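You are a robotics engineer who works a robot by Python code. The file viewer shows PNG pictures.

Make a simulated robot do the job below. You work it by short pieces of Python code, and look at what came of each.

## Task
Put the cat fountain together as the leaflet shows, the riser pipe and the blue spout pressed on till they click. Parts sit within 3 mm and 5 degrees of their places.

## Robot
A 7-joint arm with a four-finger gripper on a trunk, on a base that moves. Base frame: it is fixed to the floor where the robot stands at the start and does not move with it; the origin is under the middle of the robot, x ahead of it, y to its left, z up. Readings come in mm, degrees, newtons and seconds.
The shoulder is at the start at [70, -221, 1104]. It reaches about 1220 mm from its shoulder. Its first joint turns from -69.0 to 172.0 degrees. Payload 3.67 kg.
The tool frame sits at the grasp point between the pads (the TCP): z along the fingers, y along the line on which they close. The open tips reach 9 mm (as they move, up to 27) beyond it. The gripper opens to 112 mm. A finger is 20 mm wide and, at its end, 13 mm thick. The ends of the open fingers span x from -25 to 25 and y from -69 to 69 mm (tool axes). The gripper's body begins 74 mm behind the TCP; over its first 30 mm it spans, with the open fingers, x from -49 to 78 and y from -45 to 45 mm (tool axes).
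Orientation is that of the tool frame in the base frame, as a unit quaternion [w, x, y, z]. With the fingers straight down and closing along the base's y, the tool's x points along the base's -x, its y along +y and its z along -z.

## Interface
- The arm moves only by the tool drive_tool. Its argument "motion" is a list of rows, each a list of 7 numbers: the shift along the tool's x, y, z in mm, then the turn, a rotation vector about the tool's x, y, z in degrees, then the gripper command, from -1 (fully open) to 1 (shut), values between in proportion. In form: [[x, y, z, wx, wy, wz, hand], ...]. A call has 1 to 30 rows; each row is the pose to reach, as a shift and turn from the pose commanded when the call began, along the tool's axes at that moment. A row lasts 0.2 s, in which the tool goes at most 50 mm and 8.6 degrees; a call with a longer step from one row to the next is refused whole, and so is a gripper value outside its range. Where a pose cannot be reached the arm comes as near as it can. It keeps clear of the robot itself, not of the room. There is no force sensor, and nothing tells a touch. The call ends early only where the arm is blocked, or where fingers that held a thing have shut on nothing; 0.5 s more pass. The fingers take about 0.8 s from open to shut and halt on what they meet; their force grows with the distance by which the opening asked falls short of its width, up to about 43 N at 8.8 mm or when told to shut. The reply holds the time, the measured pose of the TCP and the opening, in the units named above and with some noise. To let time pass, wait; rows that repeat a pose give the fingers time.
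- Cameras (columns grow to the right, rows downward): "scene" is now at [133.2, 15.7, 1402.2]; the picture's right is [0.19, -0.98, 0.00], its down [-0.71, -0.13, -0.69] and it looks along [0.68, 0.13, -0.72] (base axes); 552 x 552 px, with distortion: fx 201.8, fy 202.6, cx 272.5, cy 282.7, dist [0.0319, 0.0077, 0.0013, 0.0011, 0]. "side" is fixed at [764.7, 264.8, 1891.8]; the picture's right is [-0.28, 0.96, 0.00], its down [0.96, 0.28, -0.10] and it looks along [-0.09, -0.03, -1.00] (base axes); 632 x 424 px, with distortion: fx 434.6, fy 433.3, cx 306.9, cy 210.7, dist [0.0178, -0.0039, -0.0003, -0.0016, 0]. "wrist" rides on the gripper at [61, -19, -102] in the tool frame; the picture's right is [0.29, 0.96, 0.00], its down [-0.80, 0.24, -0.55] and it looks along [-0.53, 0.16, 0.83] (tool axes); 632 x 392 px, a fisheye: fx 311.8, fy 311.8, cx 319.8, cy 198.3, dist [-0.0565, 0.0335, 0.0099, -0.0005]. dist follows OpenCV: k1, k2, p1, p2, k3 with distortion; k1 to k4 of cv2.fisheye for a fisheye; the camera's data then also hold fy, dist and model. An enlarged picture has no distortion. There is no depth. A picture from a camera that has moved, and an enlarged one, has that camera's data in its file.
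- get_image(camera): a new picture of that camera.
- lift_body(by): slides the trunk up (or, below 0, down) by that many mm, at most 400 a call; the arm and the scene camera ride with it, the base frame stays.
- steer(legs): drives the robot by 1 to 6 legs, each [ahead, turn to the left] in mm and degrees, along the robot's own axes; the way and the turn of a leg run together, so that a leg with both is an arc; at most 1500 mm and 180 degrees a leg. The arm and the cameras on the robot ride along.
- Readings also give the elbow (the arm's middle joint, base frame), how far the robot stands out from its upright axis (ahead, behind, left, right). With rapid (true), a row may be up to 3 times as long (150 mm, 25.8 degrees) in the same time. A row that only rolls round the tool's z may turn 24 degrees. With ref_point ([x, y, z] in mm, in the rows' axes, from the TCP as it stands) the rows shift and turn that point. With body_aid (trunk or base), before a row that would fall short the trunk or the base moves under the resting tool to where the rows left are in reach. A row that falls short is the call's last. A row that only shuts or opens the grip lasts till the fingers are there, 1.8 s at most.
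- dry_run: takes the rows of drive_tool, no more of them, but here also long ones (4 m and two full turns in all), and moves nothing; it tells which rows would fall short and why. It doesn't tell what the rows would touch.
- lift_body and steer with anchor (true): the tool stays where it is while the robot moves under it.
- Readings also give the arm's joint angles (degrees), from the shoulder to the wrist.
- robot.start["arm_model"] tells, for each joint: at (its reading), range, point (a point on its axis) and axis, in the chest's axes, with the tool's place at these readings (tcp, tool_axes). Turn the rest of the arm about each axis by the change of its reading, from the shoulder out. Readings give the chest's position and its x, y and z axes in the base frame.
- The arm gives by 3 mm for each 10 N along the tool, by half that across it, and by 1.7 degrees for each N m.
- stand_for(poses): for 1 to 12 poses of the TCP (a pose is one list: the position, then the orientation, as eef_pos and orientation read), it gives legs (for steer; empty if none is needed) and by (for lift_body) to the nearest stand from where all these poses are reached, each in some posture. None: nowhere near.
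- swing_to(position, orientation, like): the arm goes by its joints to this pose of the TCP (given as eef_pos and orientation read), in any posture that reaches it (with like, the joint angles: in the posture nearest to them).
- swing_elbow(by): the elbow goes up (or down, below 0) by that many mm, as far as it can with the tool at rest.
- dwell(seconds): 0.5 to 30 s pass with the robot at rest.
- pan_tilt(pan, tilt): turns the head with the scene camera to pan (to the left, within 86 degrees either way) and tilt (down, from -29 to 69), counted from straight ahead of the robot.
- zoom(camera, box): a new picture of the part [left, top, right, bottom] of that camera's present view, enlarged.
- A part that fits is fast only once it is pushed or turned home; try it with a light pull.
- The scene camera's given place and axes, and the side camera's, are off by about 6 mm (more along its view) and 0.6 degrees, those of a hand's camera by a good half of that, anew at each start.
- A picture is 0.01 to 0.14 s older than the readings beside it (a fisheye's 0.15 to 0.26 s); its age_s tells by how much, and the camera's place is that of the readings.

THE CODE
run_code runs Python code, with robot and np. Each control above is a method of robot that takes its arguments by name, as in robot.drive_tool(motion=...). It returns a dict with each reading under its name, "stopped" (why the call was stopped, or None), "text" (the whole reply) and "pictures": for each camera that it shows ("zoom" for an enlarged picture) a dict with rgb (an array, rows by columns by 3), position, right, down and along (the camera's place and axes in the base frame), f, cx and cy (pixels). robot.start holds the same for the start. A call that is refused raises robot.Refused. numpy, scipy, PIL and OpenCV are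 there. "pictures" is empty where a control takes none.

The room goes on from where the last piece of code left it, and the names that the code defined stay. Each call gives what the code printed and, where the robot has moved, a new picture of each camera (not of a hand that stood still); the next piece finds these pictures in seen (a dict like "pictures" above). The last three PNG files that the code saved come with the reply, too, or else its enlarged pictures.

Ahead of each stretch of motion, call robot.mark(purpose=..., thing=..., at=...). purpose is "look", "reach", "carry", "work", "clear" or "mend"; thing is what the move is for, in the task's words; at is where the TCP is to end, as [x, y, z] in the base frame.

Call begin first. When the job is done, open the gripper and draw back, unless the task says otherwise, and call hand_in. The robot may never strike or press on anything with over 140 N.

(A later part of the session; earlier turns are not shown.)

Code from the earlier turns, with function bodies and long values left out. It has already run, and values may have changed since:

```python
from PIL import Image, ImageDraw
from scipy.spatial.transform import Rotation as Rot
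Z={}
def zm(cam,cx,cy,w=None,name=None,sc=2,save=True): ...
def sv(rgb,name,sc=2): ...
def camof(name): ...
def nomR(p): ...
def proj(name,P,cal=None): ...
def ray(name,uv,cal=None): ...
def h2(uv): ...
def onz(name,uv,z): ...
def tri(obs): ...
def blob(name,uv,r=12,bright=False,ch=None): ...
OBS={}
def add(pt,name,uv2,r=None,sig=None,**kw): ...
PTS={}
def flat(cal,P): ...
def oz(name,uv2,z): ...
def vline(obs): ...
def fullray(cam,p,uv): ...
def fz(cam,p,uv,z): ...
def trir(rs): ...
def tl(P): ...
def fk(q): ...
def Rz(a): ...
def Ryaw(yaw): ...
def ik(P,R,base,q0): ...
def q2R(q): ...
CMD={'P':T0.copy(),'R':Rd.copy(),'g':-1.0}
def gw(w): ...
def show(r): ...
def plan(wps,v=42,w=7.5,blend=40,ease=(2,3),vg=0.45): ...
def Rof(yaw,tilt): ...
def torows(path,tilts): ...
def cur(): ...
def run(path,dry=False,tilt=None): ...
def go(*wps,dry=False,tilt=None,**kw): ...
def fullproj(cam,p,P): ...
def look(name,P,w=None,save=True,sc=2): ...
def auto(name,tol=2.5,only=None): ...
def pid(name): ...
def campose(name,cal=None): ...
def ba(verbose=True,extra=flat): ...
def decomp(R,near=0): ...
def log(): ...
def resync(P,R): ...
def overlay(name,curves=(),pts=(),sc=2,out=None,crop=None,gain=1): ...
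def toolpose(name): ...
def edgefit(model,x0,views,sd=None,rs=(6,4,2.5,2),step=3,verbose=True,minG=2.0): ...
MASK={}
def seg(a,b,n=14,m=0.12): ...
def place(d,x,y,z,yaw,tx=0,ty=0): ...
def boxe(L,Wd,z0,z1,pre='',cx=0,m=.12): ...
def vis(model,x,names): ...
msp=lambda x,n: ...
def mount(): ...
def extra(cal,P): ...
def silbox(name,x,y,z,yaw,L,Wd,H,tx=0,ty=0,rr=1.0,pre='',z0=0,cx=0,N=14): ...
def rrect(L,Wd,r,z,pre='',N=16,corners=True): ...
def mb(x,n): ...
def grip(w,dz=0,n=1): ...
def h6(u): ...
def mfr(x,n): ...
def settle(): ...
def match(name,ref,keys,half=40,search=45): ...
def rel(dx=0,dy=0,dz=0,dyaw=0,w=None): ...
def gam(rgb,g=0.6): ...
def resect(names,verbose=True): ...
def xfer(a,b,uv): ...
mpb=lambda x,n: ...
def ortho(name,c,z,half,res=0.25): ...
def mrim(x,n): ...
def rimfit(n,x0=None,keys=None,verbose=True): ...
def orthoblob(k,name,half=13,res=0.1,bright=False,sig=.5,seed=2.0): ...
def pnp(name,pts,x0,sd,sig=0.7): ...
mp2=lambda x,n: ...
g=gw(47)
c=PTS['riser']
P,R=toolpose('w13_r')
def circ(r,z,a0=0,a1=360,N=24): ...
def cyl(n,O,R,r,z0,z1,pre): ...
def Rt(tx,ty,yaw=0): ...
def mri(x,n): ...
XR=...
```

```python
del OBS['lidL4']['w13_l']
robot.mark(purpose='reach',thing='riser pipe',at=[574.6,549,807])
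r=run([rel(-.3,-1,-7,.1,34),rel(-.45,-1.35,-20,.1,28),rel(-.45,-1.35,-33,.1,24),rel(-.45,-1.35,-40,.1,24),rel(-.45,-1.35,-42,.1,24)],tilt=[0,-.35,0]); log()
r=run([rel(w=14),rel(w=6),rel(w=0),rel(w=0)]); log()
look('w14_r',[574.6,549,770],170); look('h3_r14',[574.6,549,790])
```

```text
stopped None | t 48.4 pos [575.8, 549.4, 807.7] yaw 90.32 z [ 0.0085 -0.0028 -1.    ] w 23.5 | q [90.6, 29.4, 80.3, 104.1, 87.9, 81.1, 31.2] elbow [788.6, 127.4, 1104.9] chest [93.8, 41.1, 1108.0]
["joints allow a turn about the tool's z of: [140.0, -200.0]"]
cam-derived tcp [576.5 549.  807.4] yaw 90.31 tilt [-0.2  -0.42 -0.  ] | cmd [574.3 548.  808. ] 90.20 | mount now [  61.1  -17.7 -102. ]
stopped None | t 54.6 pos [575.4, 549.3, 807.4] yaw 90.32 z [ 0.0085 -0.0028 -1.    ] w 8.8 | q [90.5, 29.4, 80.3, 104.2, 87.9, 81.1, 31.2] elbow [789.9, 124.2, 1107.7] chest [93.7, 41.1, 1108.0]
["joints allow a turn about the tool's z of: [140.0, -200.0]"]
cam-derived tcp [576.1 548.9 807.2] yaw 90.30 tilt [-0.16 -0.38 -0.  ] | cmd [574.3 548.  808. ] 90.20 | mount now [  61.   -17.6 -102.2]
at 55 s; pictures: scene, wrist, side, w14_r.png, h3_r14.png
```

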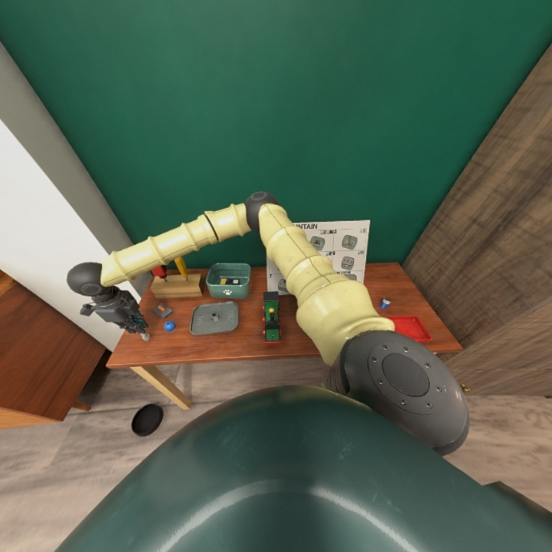

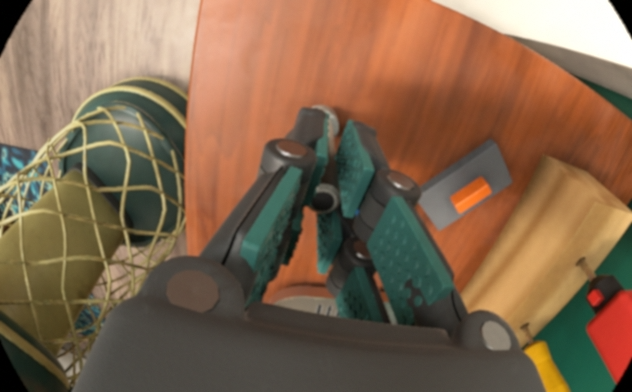

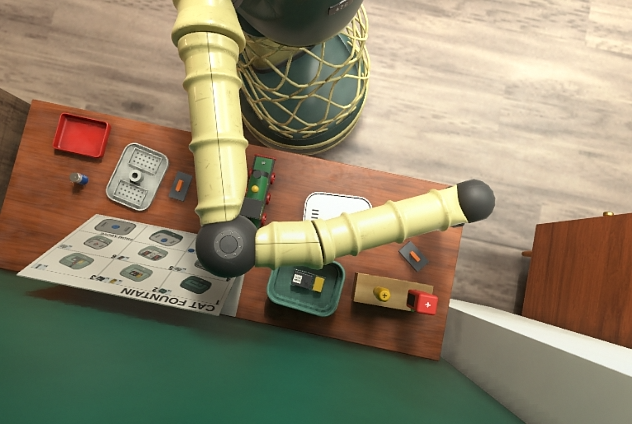

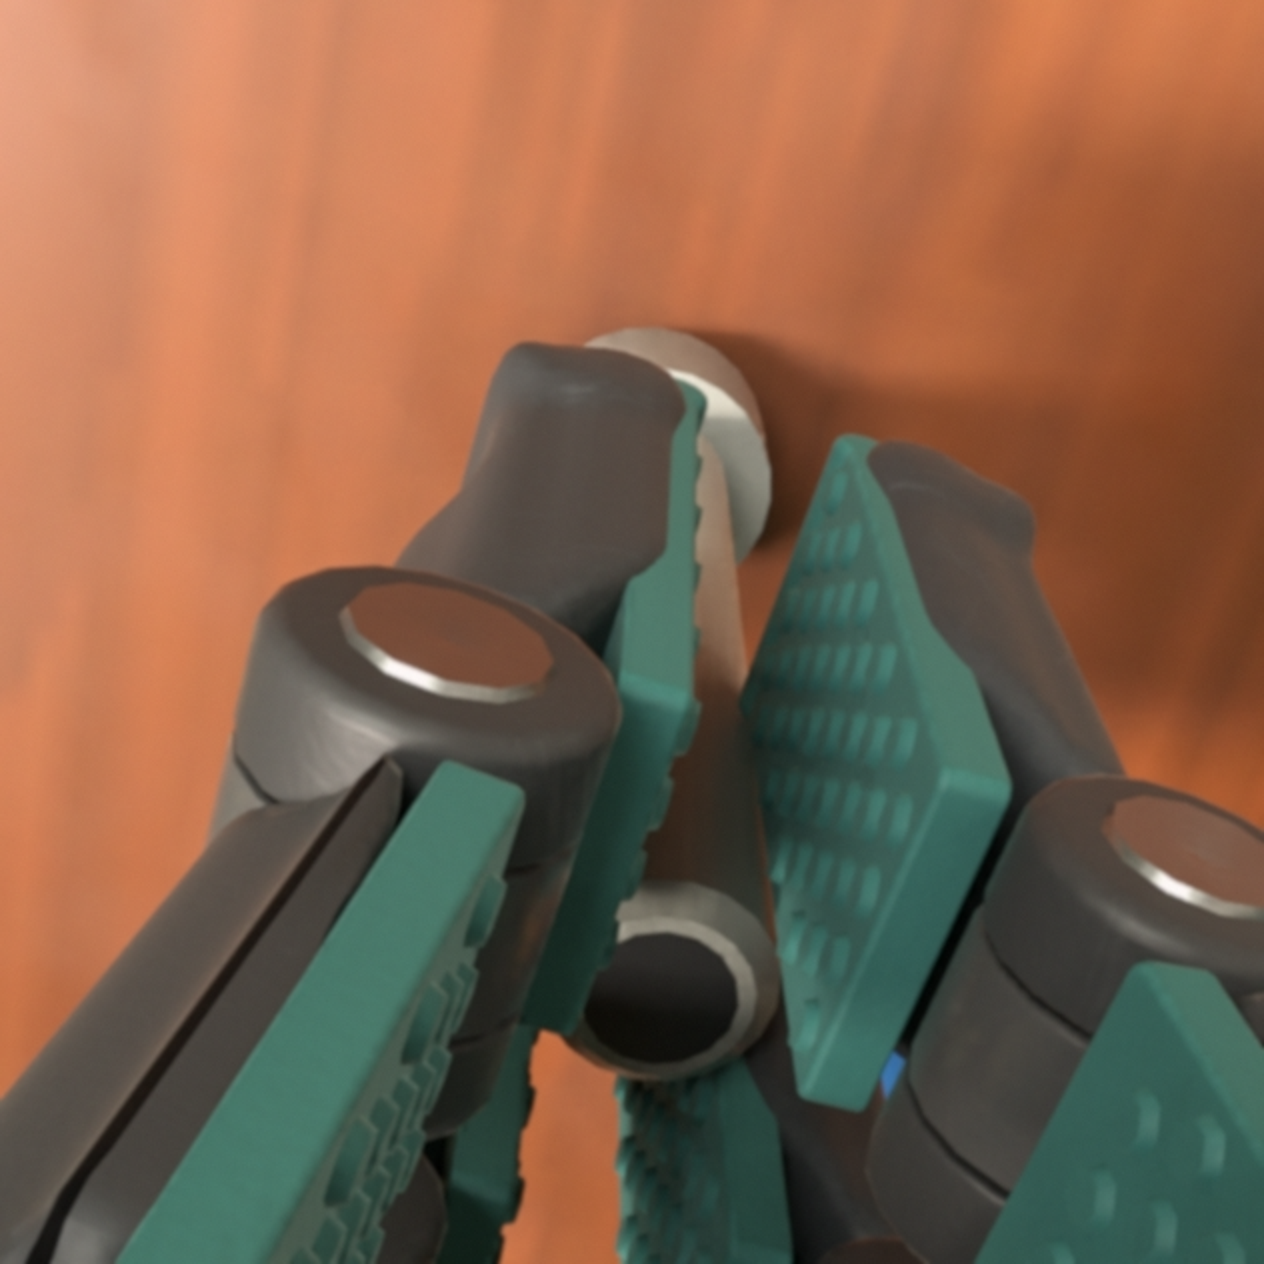

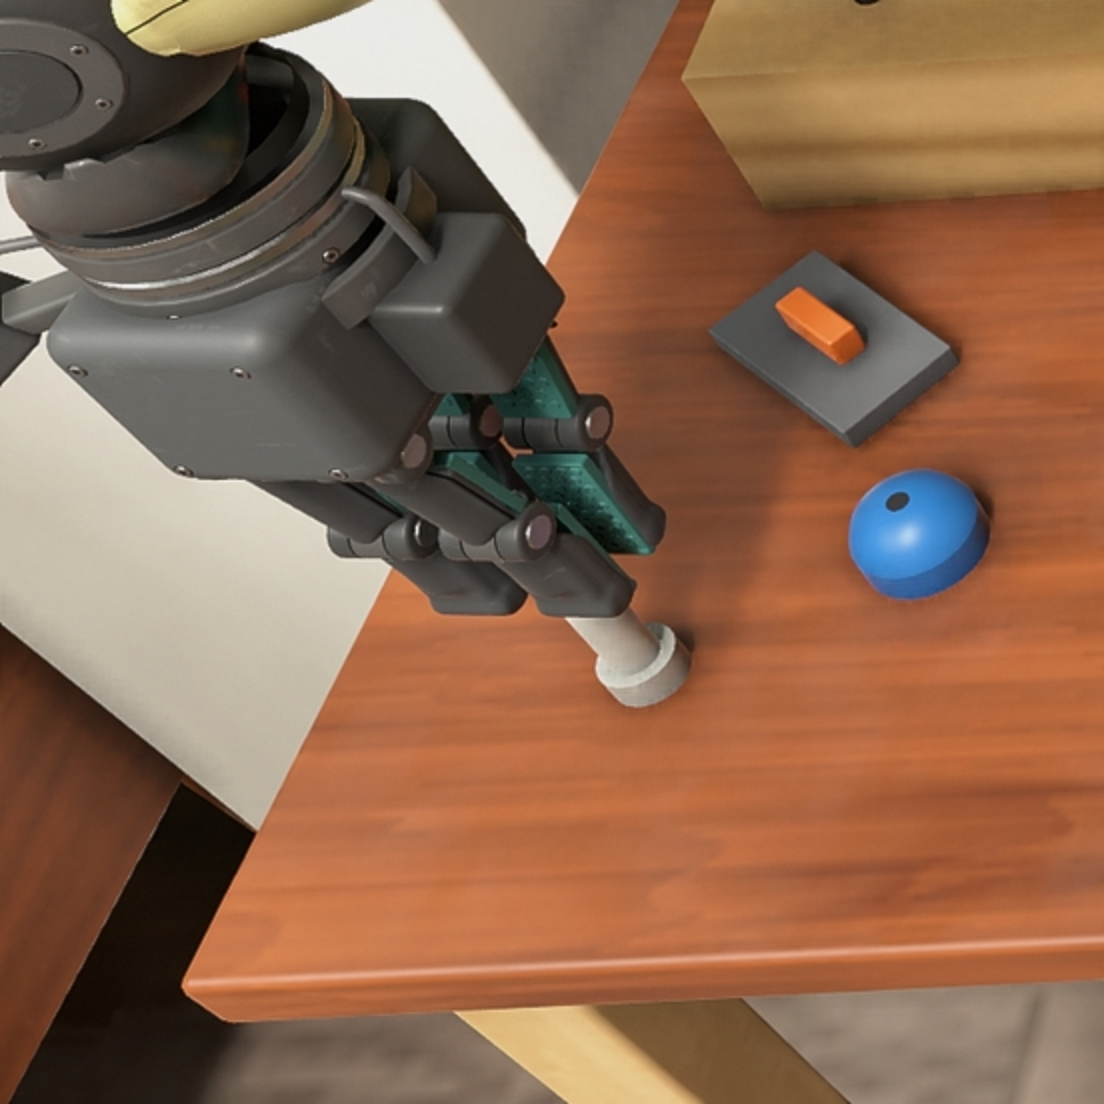

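```python
robot.mark(purpose='carry',thing='riser pipe',at=[834.8,282.7,845])
g=CMD['g']
r=go((580,542,925,90.1,g),(833.6,282,925,90.1,g),(833.6,282,861,90.1,g),blend=[60,25],v=40,tilt=[0,-.25,0]); settle()
look('w15_r',[834.8,282.7,775],150,False); sv(gam(Z['w15_r']['rgb']),'w15_r'); look('h4_r',[834.8,282.7,790]); look('w15_l',[665,310,735],130,False)
print([orthoblob(k,'w15_l') for k in ['lidhole']+[f'lid{s}{i}' for i in range(5) for s in 'LR']]); auto('h4_r')
```

```text
stopped None | t 58.3 pos [834.8, 280.9, 862.2] yaw 90.32 z [ 0.0085 -0.0028 -1.    ] w 8.8 | q [95.5, 65.5, 80.8, 110.3, 90.3, 85.5, 0.9] elbow [805.1, -198.7, 1120.1] chest [94.4, 39.7, 1103.7]
["joints allow a turn about the tool's z of: [170.0, -170.0]"]
stopped None | t 58.8 pos [836.3, 283.1, 860.3] yaw 90.32 z [ 0.0071 -0.0014 -1.    ] w 8.8 | q [95.5, 65.4, 80.8, 110.2, 90.3, 85.4, 0.9] elbow [804.1, -196.3, 1122.7] chest [94.4, 39.9, 1103.7]
cam-derived tcp [835.7 281.7 860.7] yaw 90.32 tilt [-0.11 -0.33 -0.  ] | cmd [833.6 282.  861. ] 90.10 | mount now [  60.1  -18.9 -102.8]
fail lidL0
fail lidL1
fail lidL2
fail lidL3
fail lidL4
[array([ 1. , -1.3]), None, array([ 0.9, -1. ]), None, array([ 0.9, -1. ]), None, array([ 0.8, -1. ]), None, array([ 0.8, -1. ]), None, array([ 0.8, -1. ])]
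h4_r {'lidR1': 0.04, 'lidR2': 0.05, 'lidL3': 0.07, 'lidR3': 0.04, 'lidL4': 0.07, 'lidR4': 0.07}
at 59 s; pictures: scene, wrist, side, w15_r.png, h4_r.png
```

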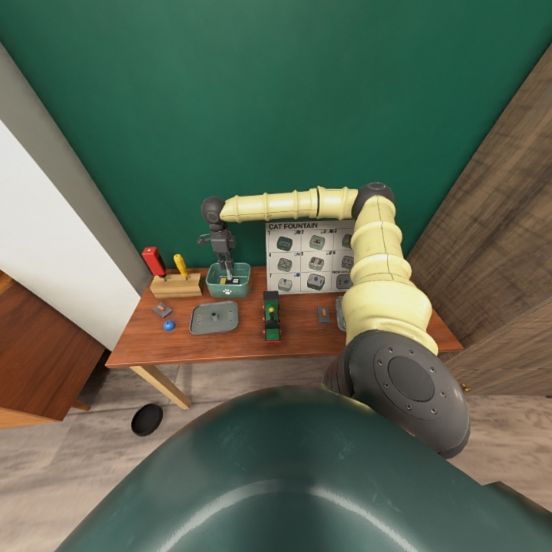

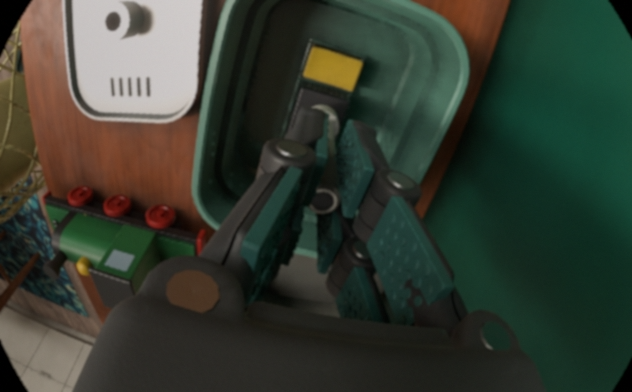

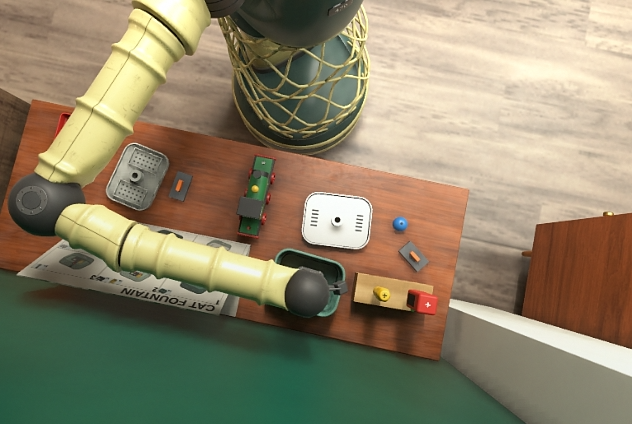

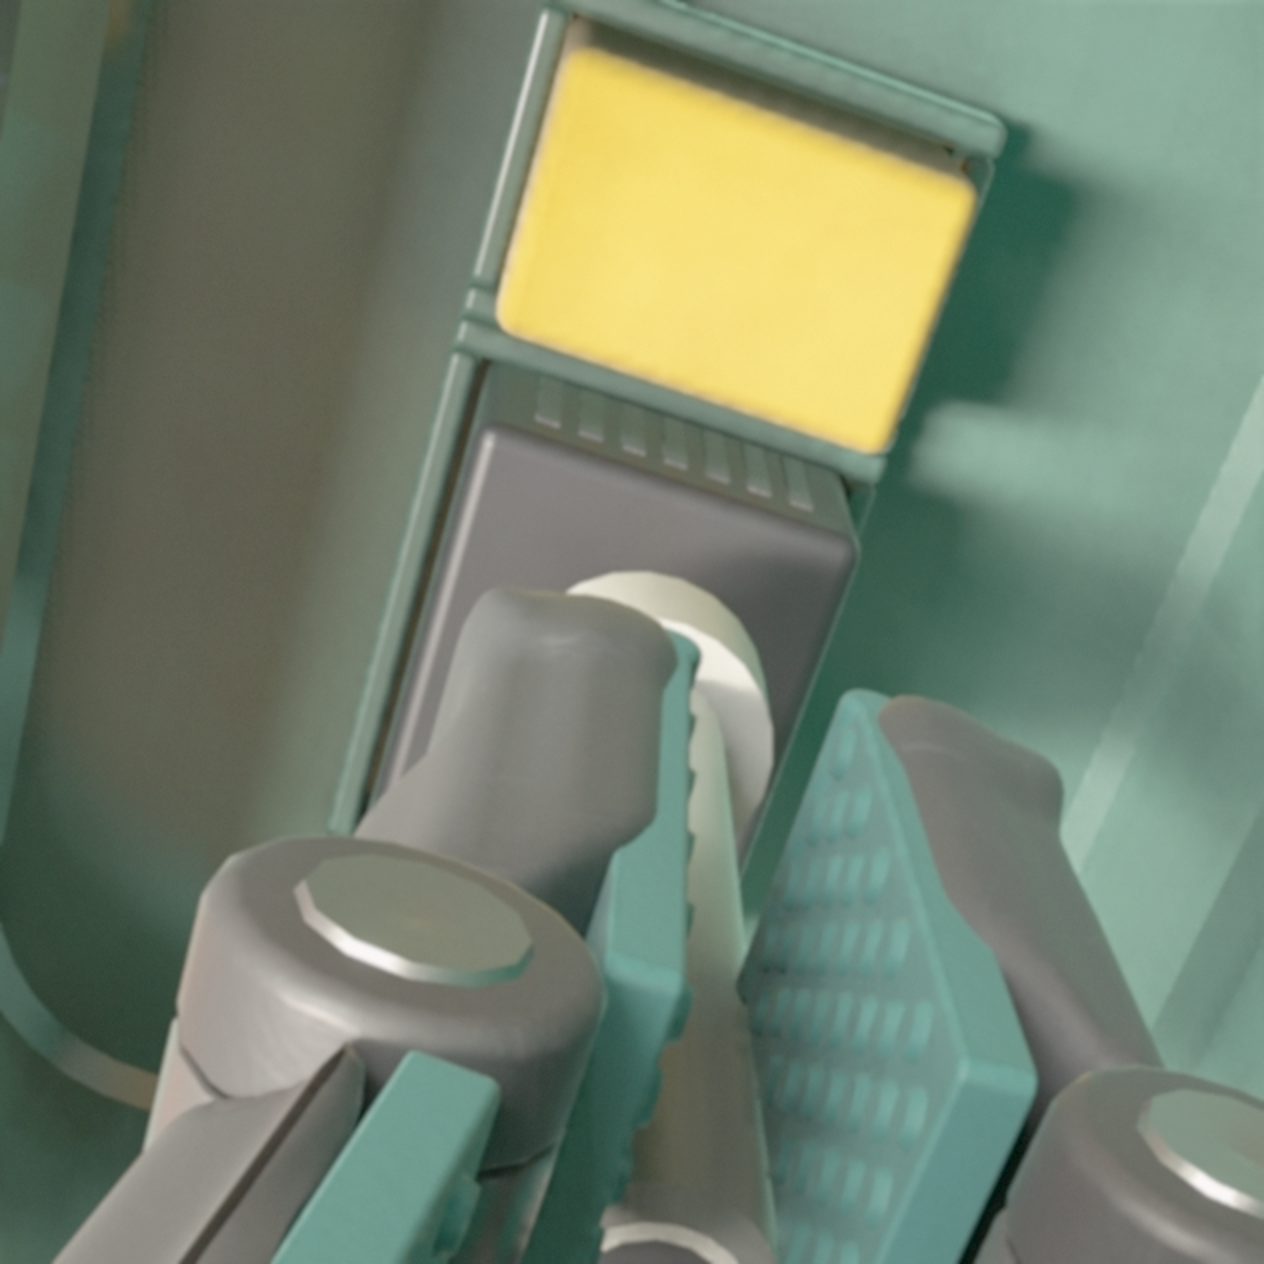

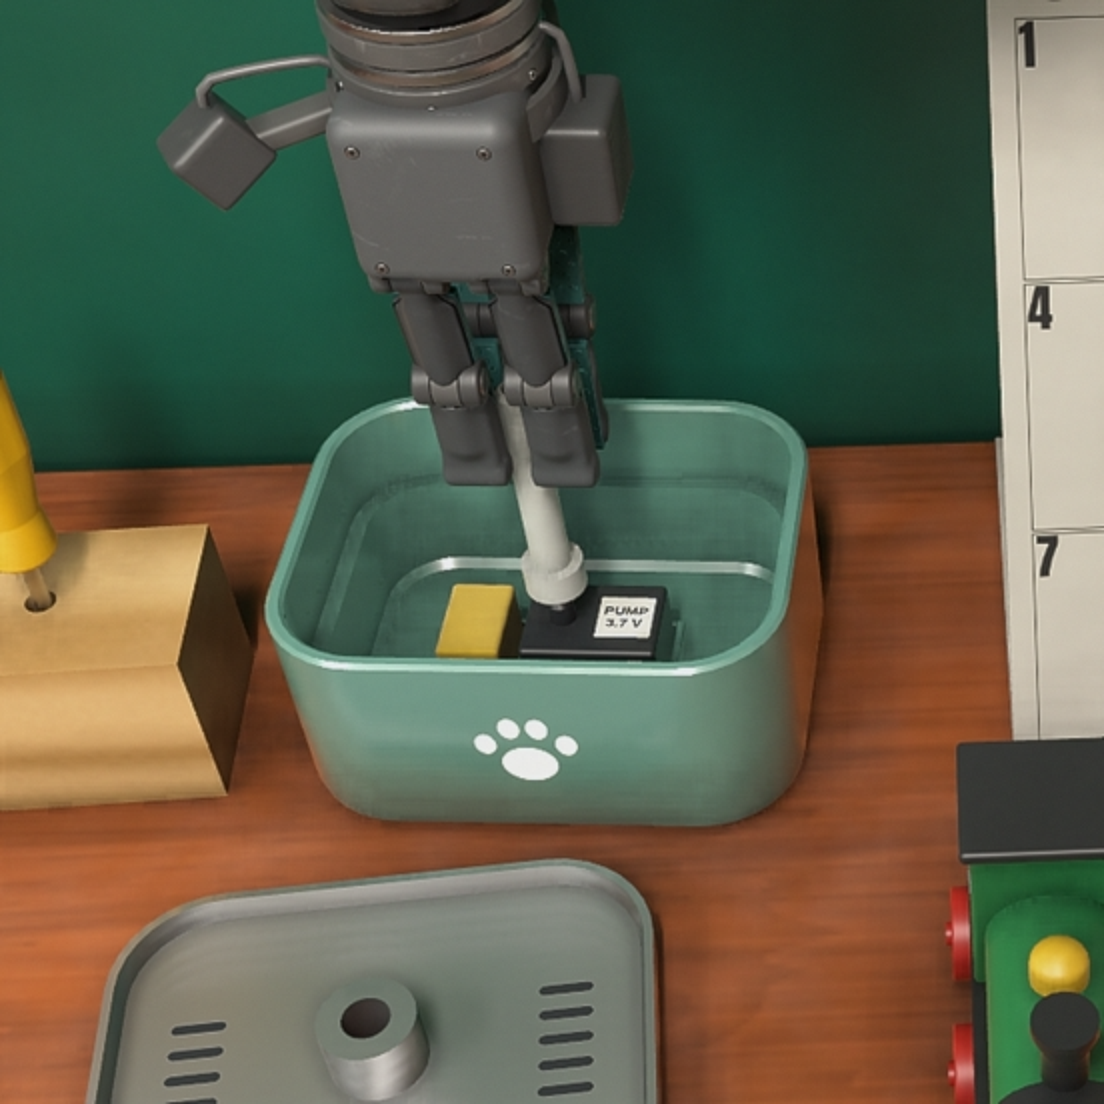

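```python
add('frB','w15_r',(1009,120),sig=1.2)
add('frM','w11_s',(427,331),sig=1.2); add('frM','w15_r',(459,318),sig=1.2); PTS['frM']=oz('w11_s',(427,331),734.3); print(PTS['frM'])
resect(['w15_l','w15_r']); P,R=toolpose('w15_r'); y,t=decomp(R,90); B=P+R[:,2]*88; print(B,t)
MASK['w15_r']=[[(480,585),(570,583),(660,612),(705,645),(700,1264),(300,1264),(300,850)],[(735,960),(840,680),(1100,700),(1100,1264),(735,1264)]]
MASK['h4_r']=[[(400,300),(620,300),(620,492),(400,492)]]
x0=np.r_[B,t[0],t[1],XR[5:]]
X15=edgefit(mri,x0,{'w15_r':['ctn','cbn','pL','pR','ctf'],'h4_r':['cbn','pL','pR','cL','cR']},sd=[5,5,2,.05,.05,0,0,0,0],rs=(5,3,2))
for k,a,b in zip(['q0','q1','q2','q3'],[(498,311),(589,337),(563,429),(472,403)],[(651,639),(593,638),(601,597),(657,598)]):
    print(tri([('s_b13',h2(a)),('h4_r',h2(b))]).round(1))
PN=np.array([834.75,282.75,756.5])
mn=lambda n: cyl(n,PN,np.eye(3),5,0,7.5,'n')
a=overlay('h4_r',[mri(X15,'h4_r'),mn('h4_r')],sc=8,crop=(1950,2050,2750,2750),out=False,gain=1.4)
mm=mp2([834.75,271.75,726.5,90,0,0],'w15_r')
b=overlay('w15_r',[mri(X15,'w15_r'),{k:mm[k] for k in mm if '+z' in k}],crop=(300,250,1000,950),out=False,gain=1.5)
Image.fromarray(np.hstack([a,b])).save('a.png')
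```

```text
[812.5897734  299.17105057 734.3       ]
w15 [-0.21  0.56  1.17  0.08 -0.04 -0.18] cost 5.3 tcp [835.39 282.31 861.82]
[835.95832624 282.26690185 773.82325129] [-0.02490068 -0.36879903 -0.        ]
fit [835.25 282.57 775.01  -0.03  -0.36  10.91  11.51   7.01  90.52]
   w15_r {'ctn': (6, 0.2), 'cbn': (9, 0.3), 'pR': (6, 1.6), 'ctf': (3, -0.5)}
   h4_r {'cbn': (14, -0.9), 'pL': (4, 0.2), 'pR': (5, 0.1), 'cL': (11, -0.0), 'cR': (16, 0.3)}
[824.7 249.2 756.2]
[824.4 270.  756.5]
[844.8 270.2 757.2]
[845.  249.6 757. ]
at 59 s; pictures: a.png
```

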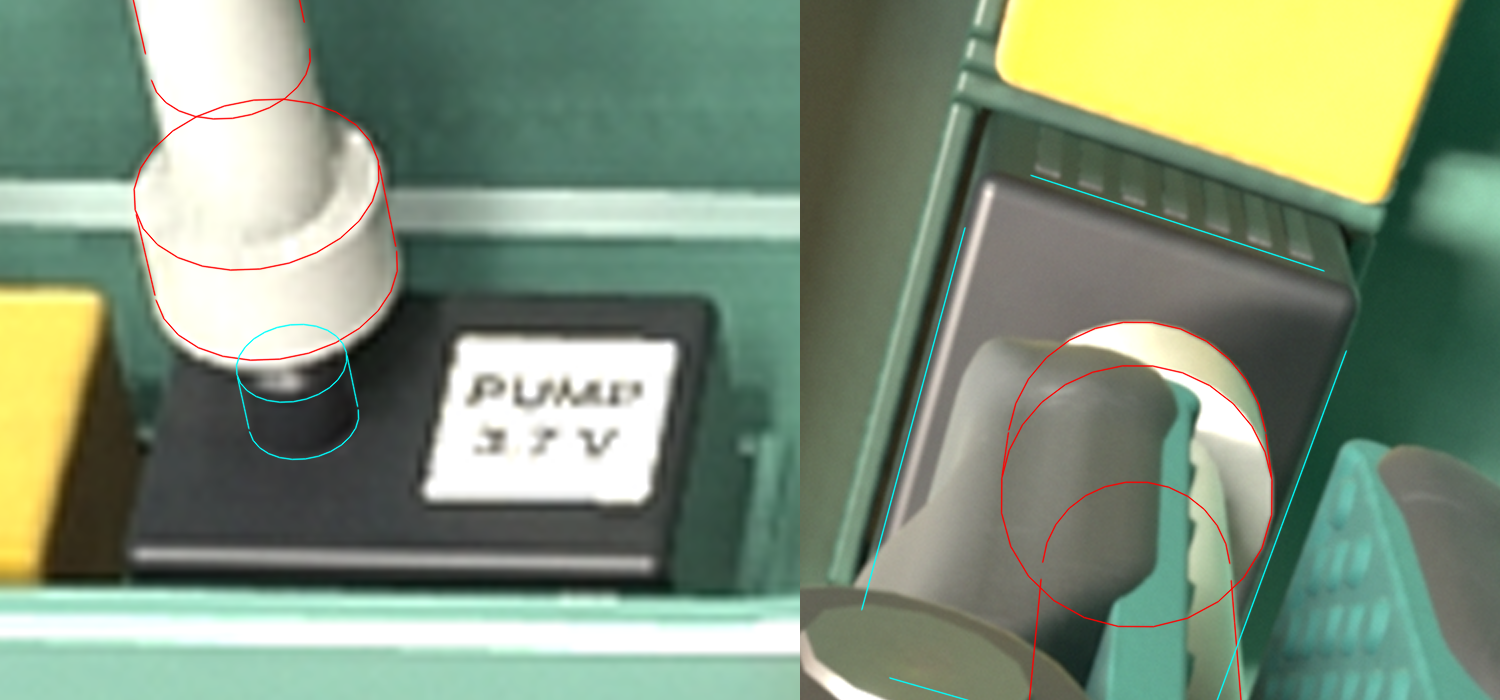

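```python
robot.mark(purpose='work',thing='riser pipe',at=[834.8,282.7,844])
r=run([rel(-.35,.2,-z) for z in (3,6.5,10,13.5,17,20,22.5,24.5)]); settle()
look('w16_r',[834.8,282.7,800],170,False); sv(gam(Z['w16_r']['rgb']),'w16_r'); look('h5_r',[834.8,282.7,790],save=False); look('w16_l',[665,310,735],130,False)
print([orthoblob(k,'w16_l') for k in ['lidhole']+[f'lidR{i}' for i in range(5)]]); auto('h5_r'); resect(['w16_l'])
a=overlay('h5_r',[mri(np.r_[PN,0,0,XR[5:]],'h5_r')],sc=8,crop=(1950,2050,2750,2750),out='a',gain=1.2)
```

```text
stopped None | t 60.6 pos [832.8, 282.2, 843.4] yaw 90.16 z [ 0.0085  0.     -1.    ] w 8.8 | q [94.6, 65.3, 79.8, 110.4, 89.2, 83.7, 1.2] elbow [809.4, -197.2, 1120.2] chest [94.4, 39.2, 1103.3]
["joints allow a turn about the tool's z of: [170.0, -170.0]"]
stopped None | t 61.1 pos [832.9, 282.3, 843.3] yaw 90.16 z [ 0.0099  0.0014 -0.9999] w 8.8 | q [94.7, 65.3, 79.8, 110.4, 89.2, 83.7, 1.3] elbow [809.4, -197.2, 1120.2] chest [94.5, 39.2, 1103.1]
cam-derived tcp [833.1 282.7 845.8] yaw 90.23 tilt [ 0.02 -0.58  0.  ] | cmd [833.2 282.2 836.5] 90.10 | mount now [  61.9  -18.4 -104.8]
[array([-0.7, -0.5]), array([-0.8, -0.8]), array([-0.7, -0.8]), array([-0.7, -0.7]), array([-0.6, -0.7]), array([-0.5, -0.7])]
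h5_r {'lidR1': 0.08, 'lidR2': 0.02, 'lidL3': 0.09, 'lidR3': 0.08, 'lidL4': 0.04, 'lidR4': 0.06}
w16 [-0.04  0.21 -0.76  0.04 -0.03 -0.  ] cost 0.5 tcp [833.11 282.93 844.99]
at 61 s; pictures: scene, wrist, side, w16_r.png, a.png
```

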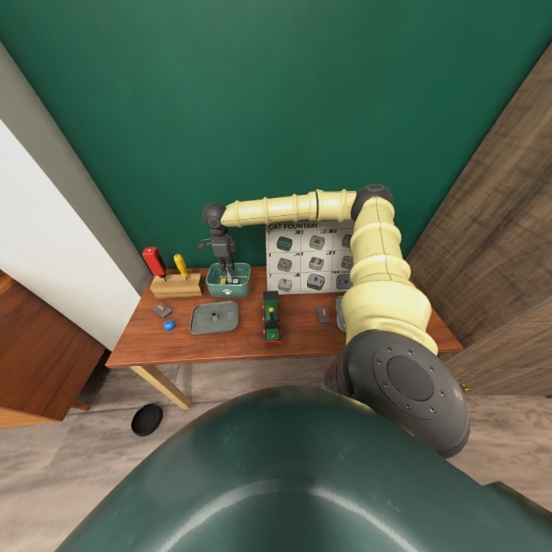

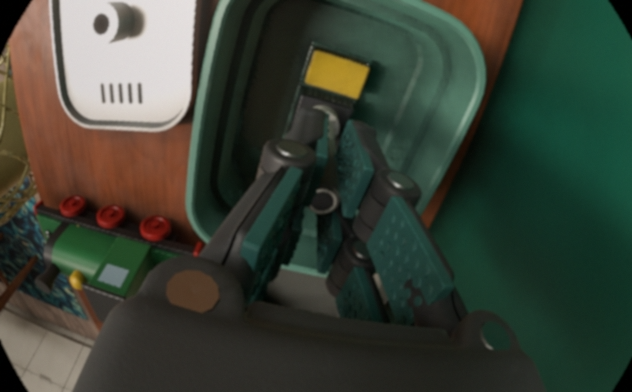

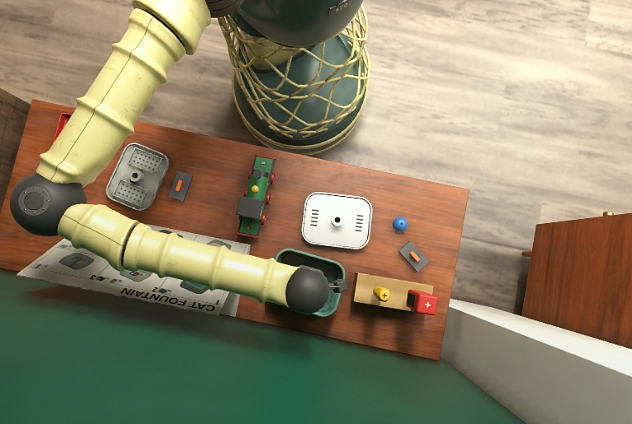

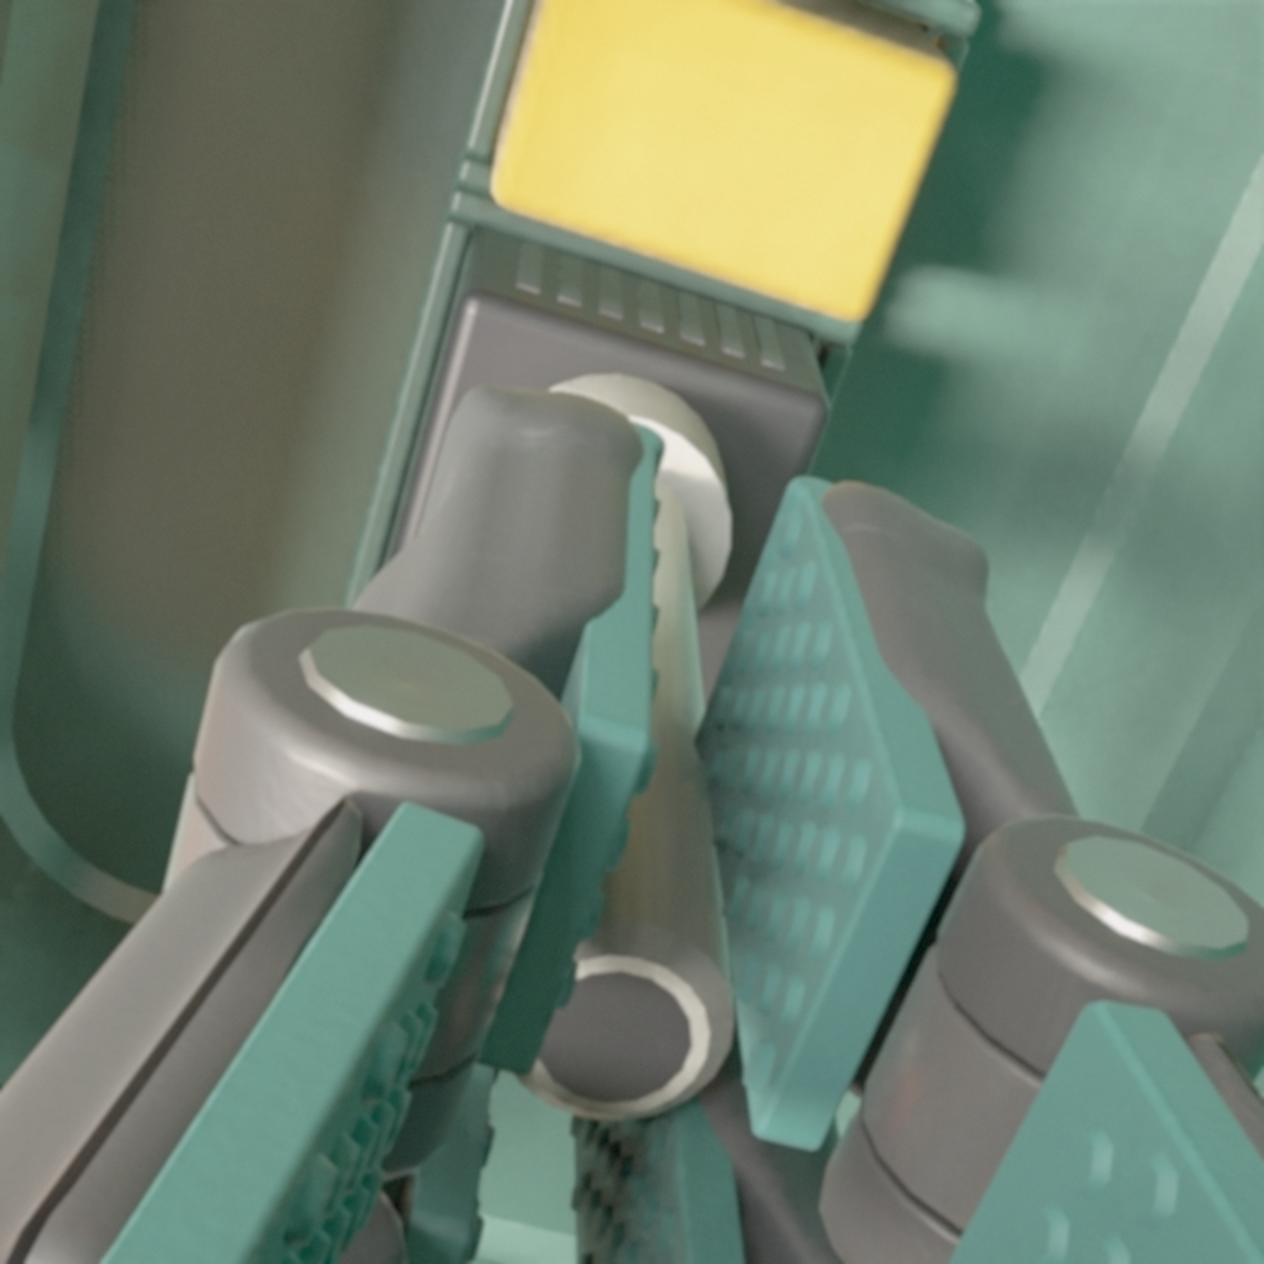

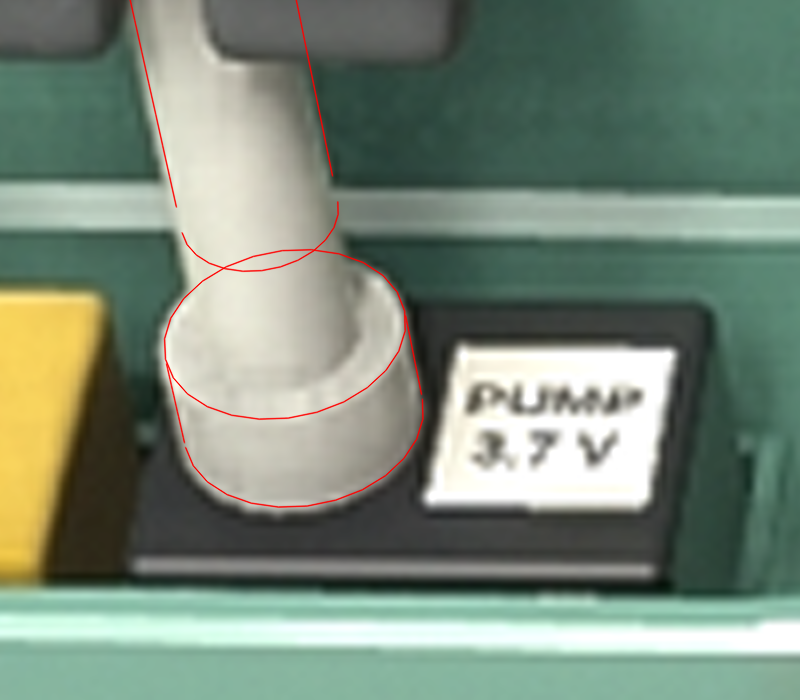

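```python
r=run([rel(.3,0,-2),rel(.5,0,-4),rel(.5,0,-4.5),rel(.4,0,1),rel(.2,0,7),rel(.2,0,10.5),rel(.2,0,12)]); settle()
look('w17_r',[834.8,282.7,800],170,False); sv(gam(Z['w17_r']['rgb']),'w17_r'); look('h6_r',[834.8,282.7,790],save=False); look('w17_l',[665,310,735],130,False)
print([orthoblob(k,'w17_l') for k in ['lidhole']+[f'lidR{i}' for i in range(5)]]); auto('h6_r'); resect(['w17_l'])
lab=lambda x,n: place({k:v for k,v in boxe(20.2,20.2,0,0,cx=-23).items() if k[0]=='t'},*x[:4])
a=overlay('h6_r',[mri(np.r_[PN,0,0,XR[5:]],'h6_r'),lab([*PN,90.1],'')],sc=8,crop=(1950,2050,2750,2750),out='a',gain=1.2)
```

```text
stopped None | t 62.6 pos [834.2, 282.8, 849.4] yaw 90.32 z [ 0.0071 -0.0014 -1.    ] w 8.8 | q [95.3, 65.3, 79.6, 110.3, 89.7, 84.1, 1.1] elbow [807.2, -193.9, 1117.3] chest [94.6, 39.6, 1103.4]
["joints allow a turn about the tool's z of: [170.0, -170.0]"]
stopped None | t 63.1 pos [834.1, 282.8, 849.4] yaw 90.32 z [ 0.0042 -0.0014 -1.    ] w 8.8 | q [95.3, 65.3, 79.6, 110.3, 89.7, 84.1, 1.1] elbow [807.2, -193.9, 1117.3] chest [94.7, 39.5, 1103.5]
cam-derived tcp [834.6 283.1 848.6] yaw 90.24 tilt [-0.11 -0.37 -0.  ] | cmd [833.4 282.2 848.5] 90.10 | mount now [  61.9  -18.1 -101.6]
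[array([0.7, 0. ]), array([0.6, 0.1]), array([0.6, 0.1]), array([0.5, 0.1]), array([0.6, 0.1]), array([0.6, 0.1])]
h6_r {'lidR1': 0.01, 'lidR2': 0.05, 'lidL3': 0.03, 'lidR3': 0.05, 'lidL4': 0.04, 'lidR4': 0.06}
w17 [-0.35  0.02  0.39  0.02  0.01  0.03] cost 0.3 tcp [834.3 283.2 849. ]
at 63 s; pictures: scene, wrist, side, w17_r.png, a.png
```

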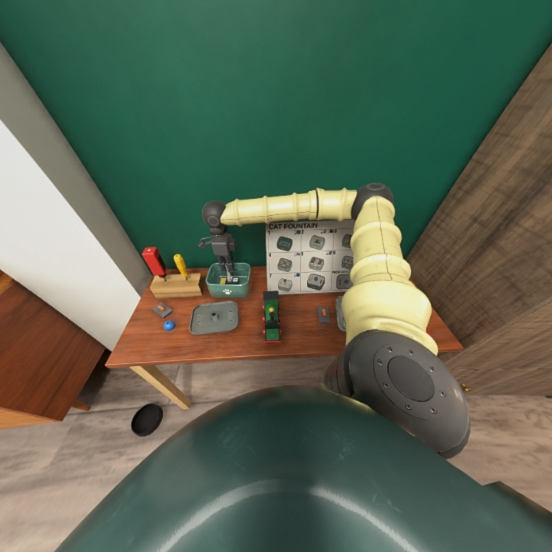

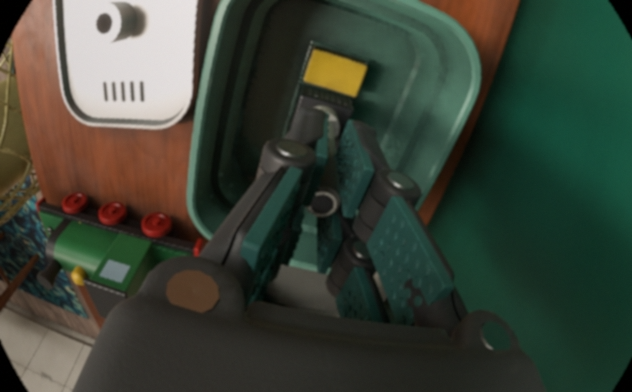

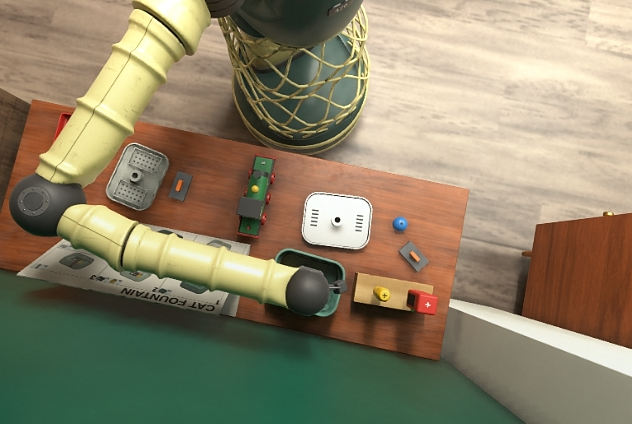

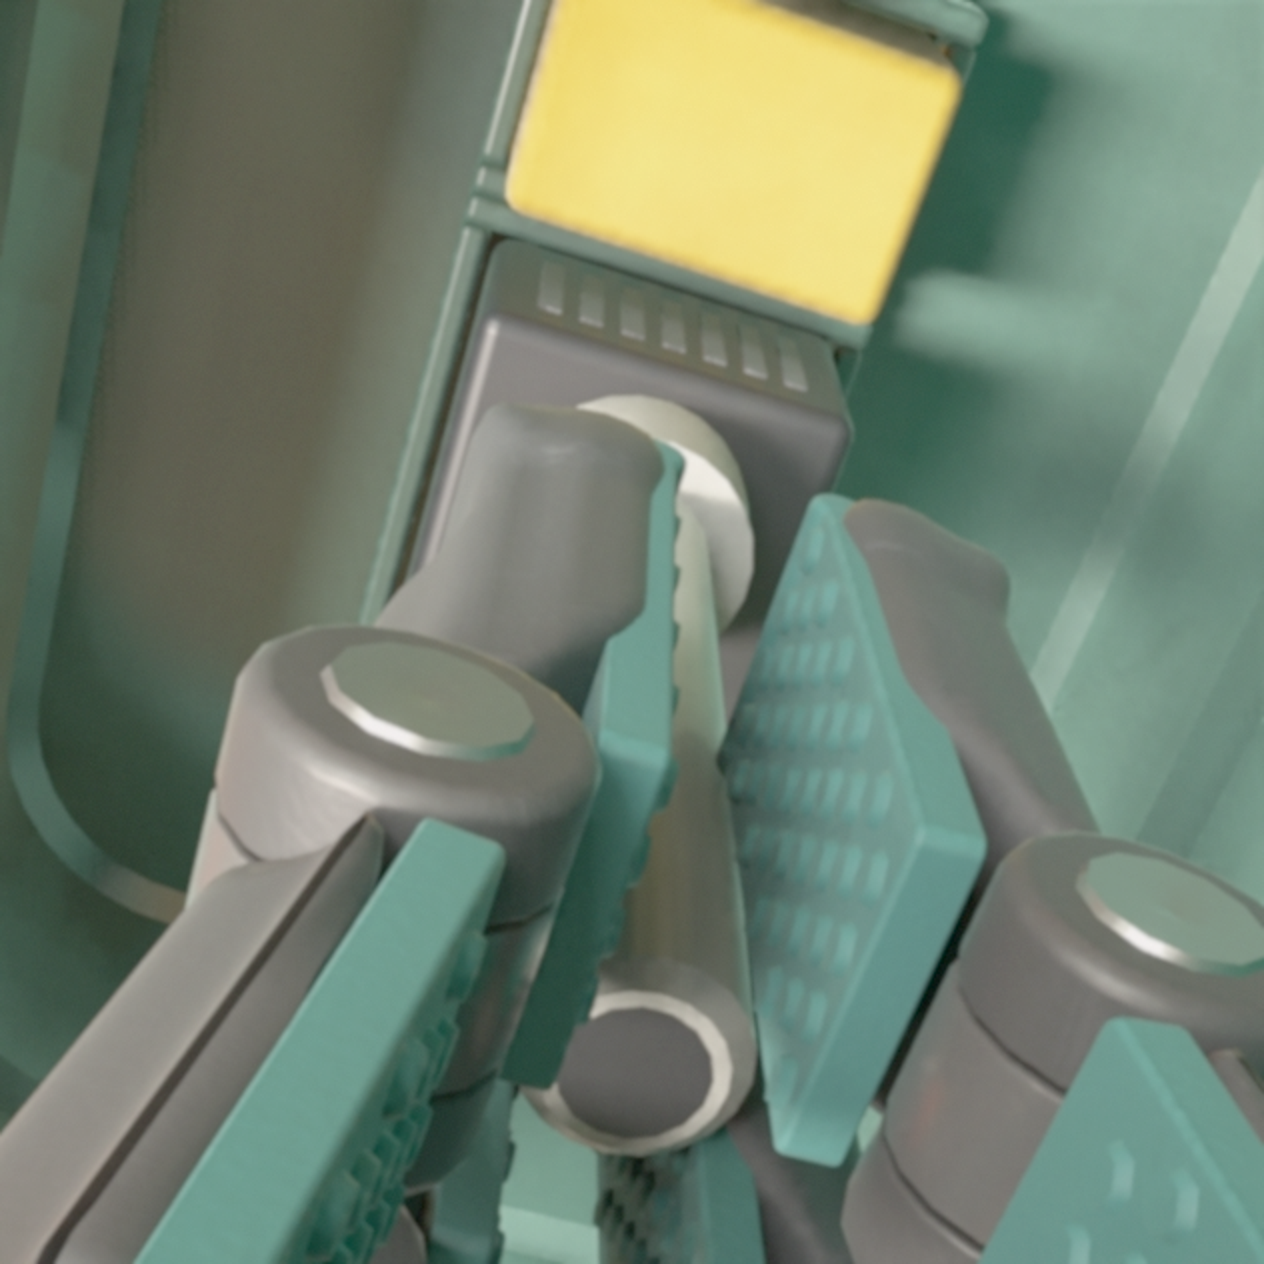

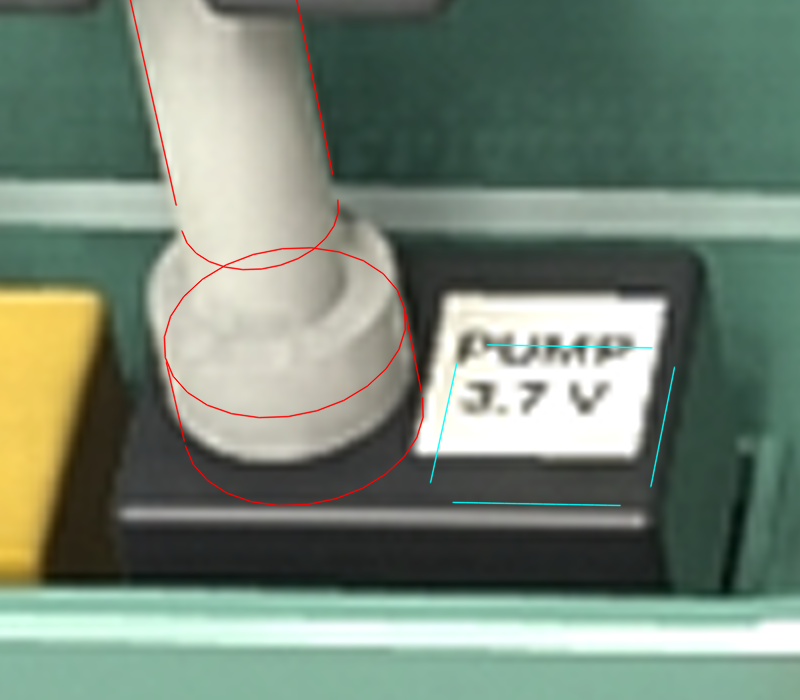

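```python
r=run([rel(0,-.2,-2),rel(0,-.4,-4.5),rel(0,-.4,-6)]); log()
tc=np.mean([PTS[k] for k in ['t0','t1','t4','t5']],0); d=PTS['t4']+PTS['t5']-PTS['t0']-PTS['t1']; ty=np.degrees(np.arctan2(d[1],d[0])); print(tc,ty)
for k in range(8): print(((PTS[f't{k}']-tc)@Rz(ty)).round(2))
for a,b in [((494,393),(709,539)),((495,97),(823,768)),((783,217),(558,707)),((417,265),(821,649)),((549,719),(584,393))]:
    X=tri([('s_tray',h2(a)),('h_tray',h2(b))]); print(((X-[tc[0],tc[1],719])@Rz(ty)).round(1))
def mtr(x,n):
    O=np.array(x[:3]);R=Rt(x[4],x[5],x[3]); d=rrect(x[6],x[7],x[8],x[9],'o'); d.update(rrect(x[6],x[7],x[8],0,'b')); d['hole']=circ(x[12],x[11])
    d={k:v@R.T+O for k,v in d.items()}; d.update(cyl(n,O,R,x[10],5,x[11],'h')); return d
XT=np.array([tc[0],tc[1],719,ty,0,0,166,126,30,14,16,31,8])
for n in ['s_tray','h_tray']: overlay(n,[mtr(XT,n)])
```

```text
stopped None | t 64.0 pos [833.6, 281.5, 842.1] yaw 90.32 z [ 0.0071 -0.0014 -1.    ] w 8.8 | q [95.0, 65.3, 79.3, 110.5, 89.3, 83.6, 1.3] elbow [807.3, -195.0, 1120.6] chest [94.6, 39.5, 1103.5]
["joints allow a turn about the tool's z of: [170.0, -170.0]"]
cam-derived tcp [833.9 282.1 843.8] yaw 90.33 tilt [-0.1  -0.45 -0.  ] | cmd [833.4 281.8 842.5] 90.10 | mount now [  62.1  -18.3 -104. ]
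[ 694.38783942 -229.03636539  723.48348065] -6.45321500321717
[-58.98 -28.01  -0.01]
[-58.99  28.01  -0.  ]
[-34.92 -28.02  -0.  ]
[-34.93  28.03   0.  ]
[ 59.02 -28.02  -0.01]
[58.96 28.02  0.02]
[34.93 28.01  0.01]
[-34.91  16.84  -0.01]
[-0.1  0.  27.4]
[-70.9 -40.1  11.2]
[-70.9  41.6  10. ]
[-22.9 -40.1  11.4]
[71.2 40.5 10.3]
at 64 s; pictures: scene, wrist, side, o_s_tray.png, o_h_tray.png
```

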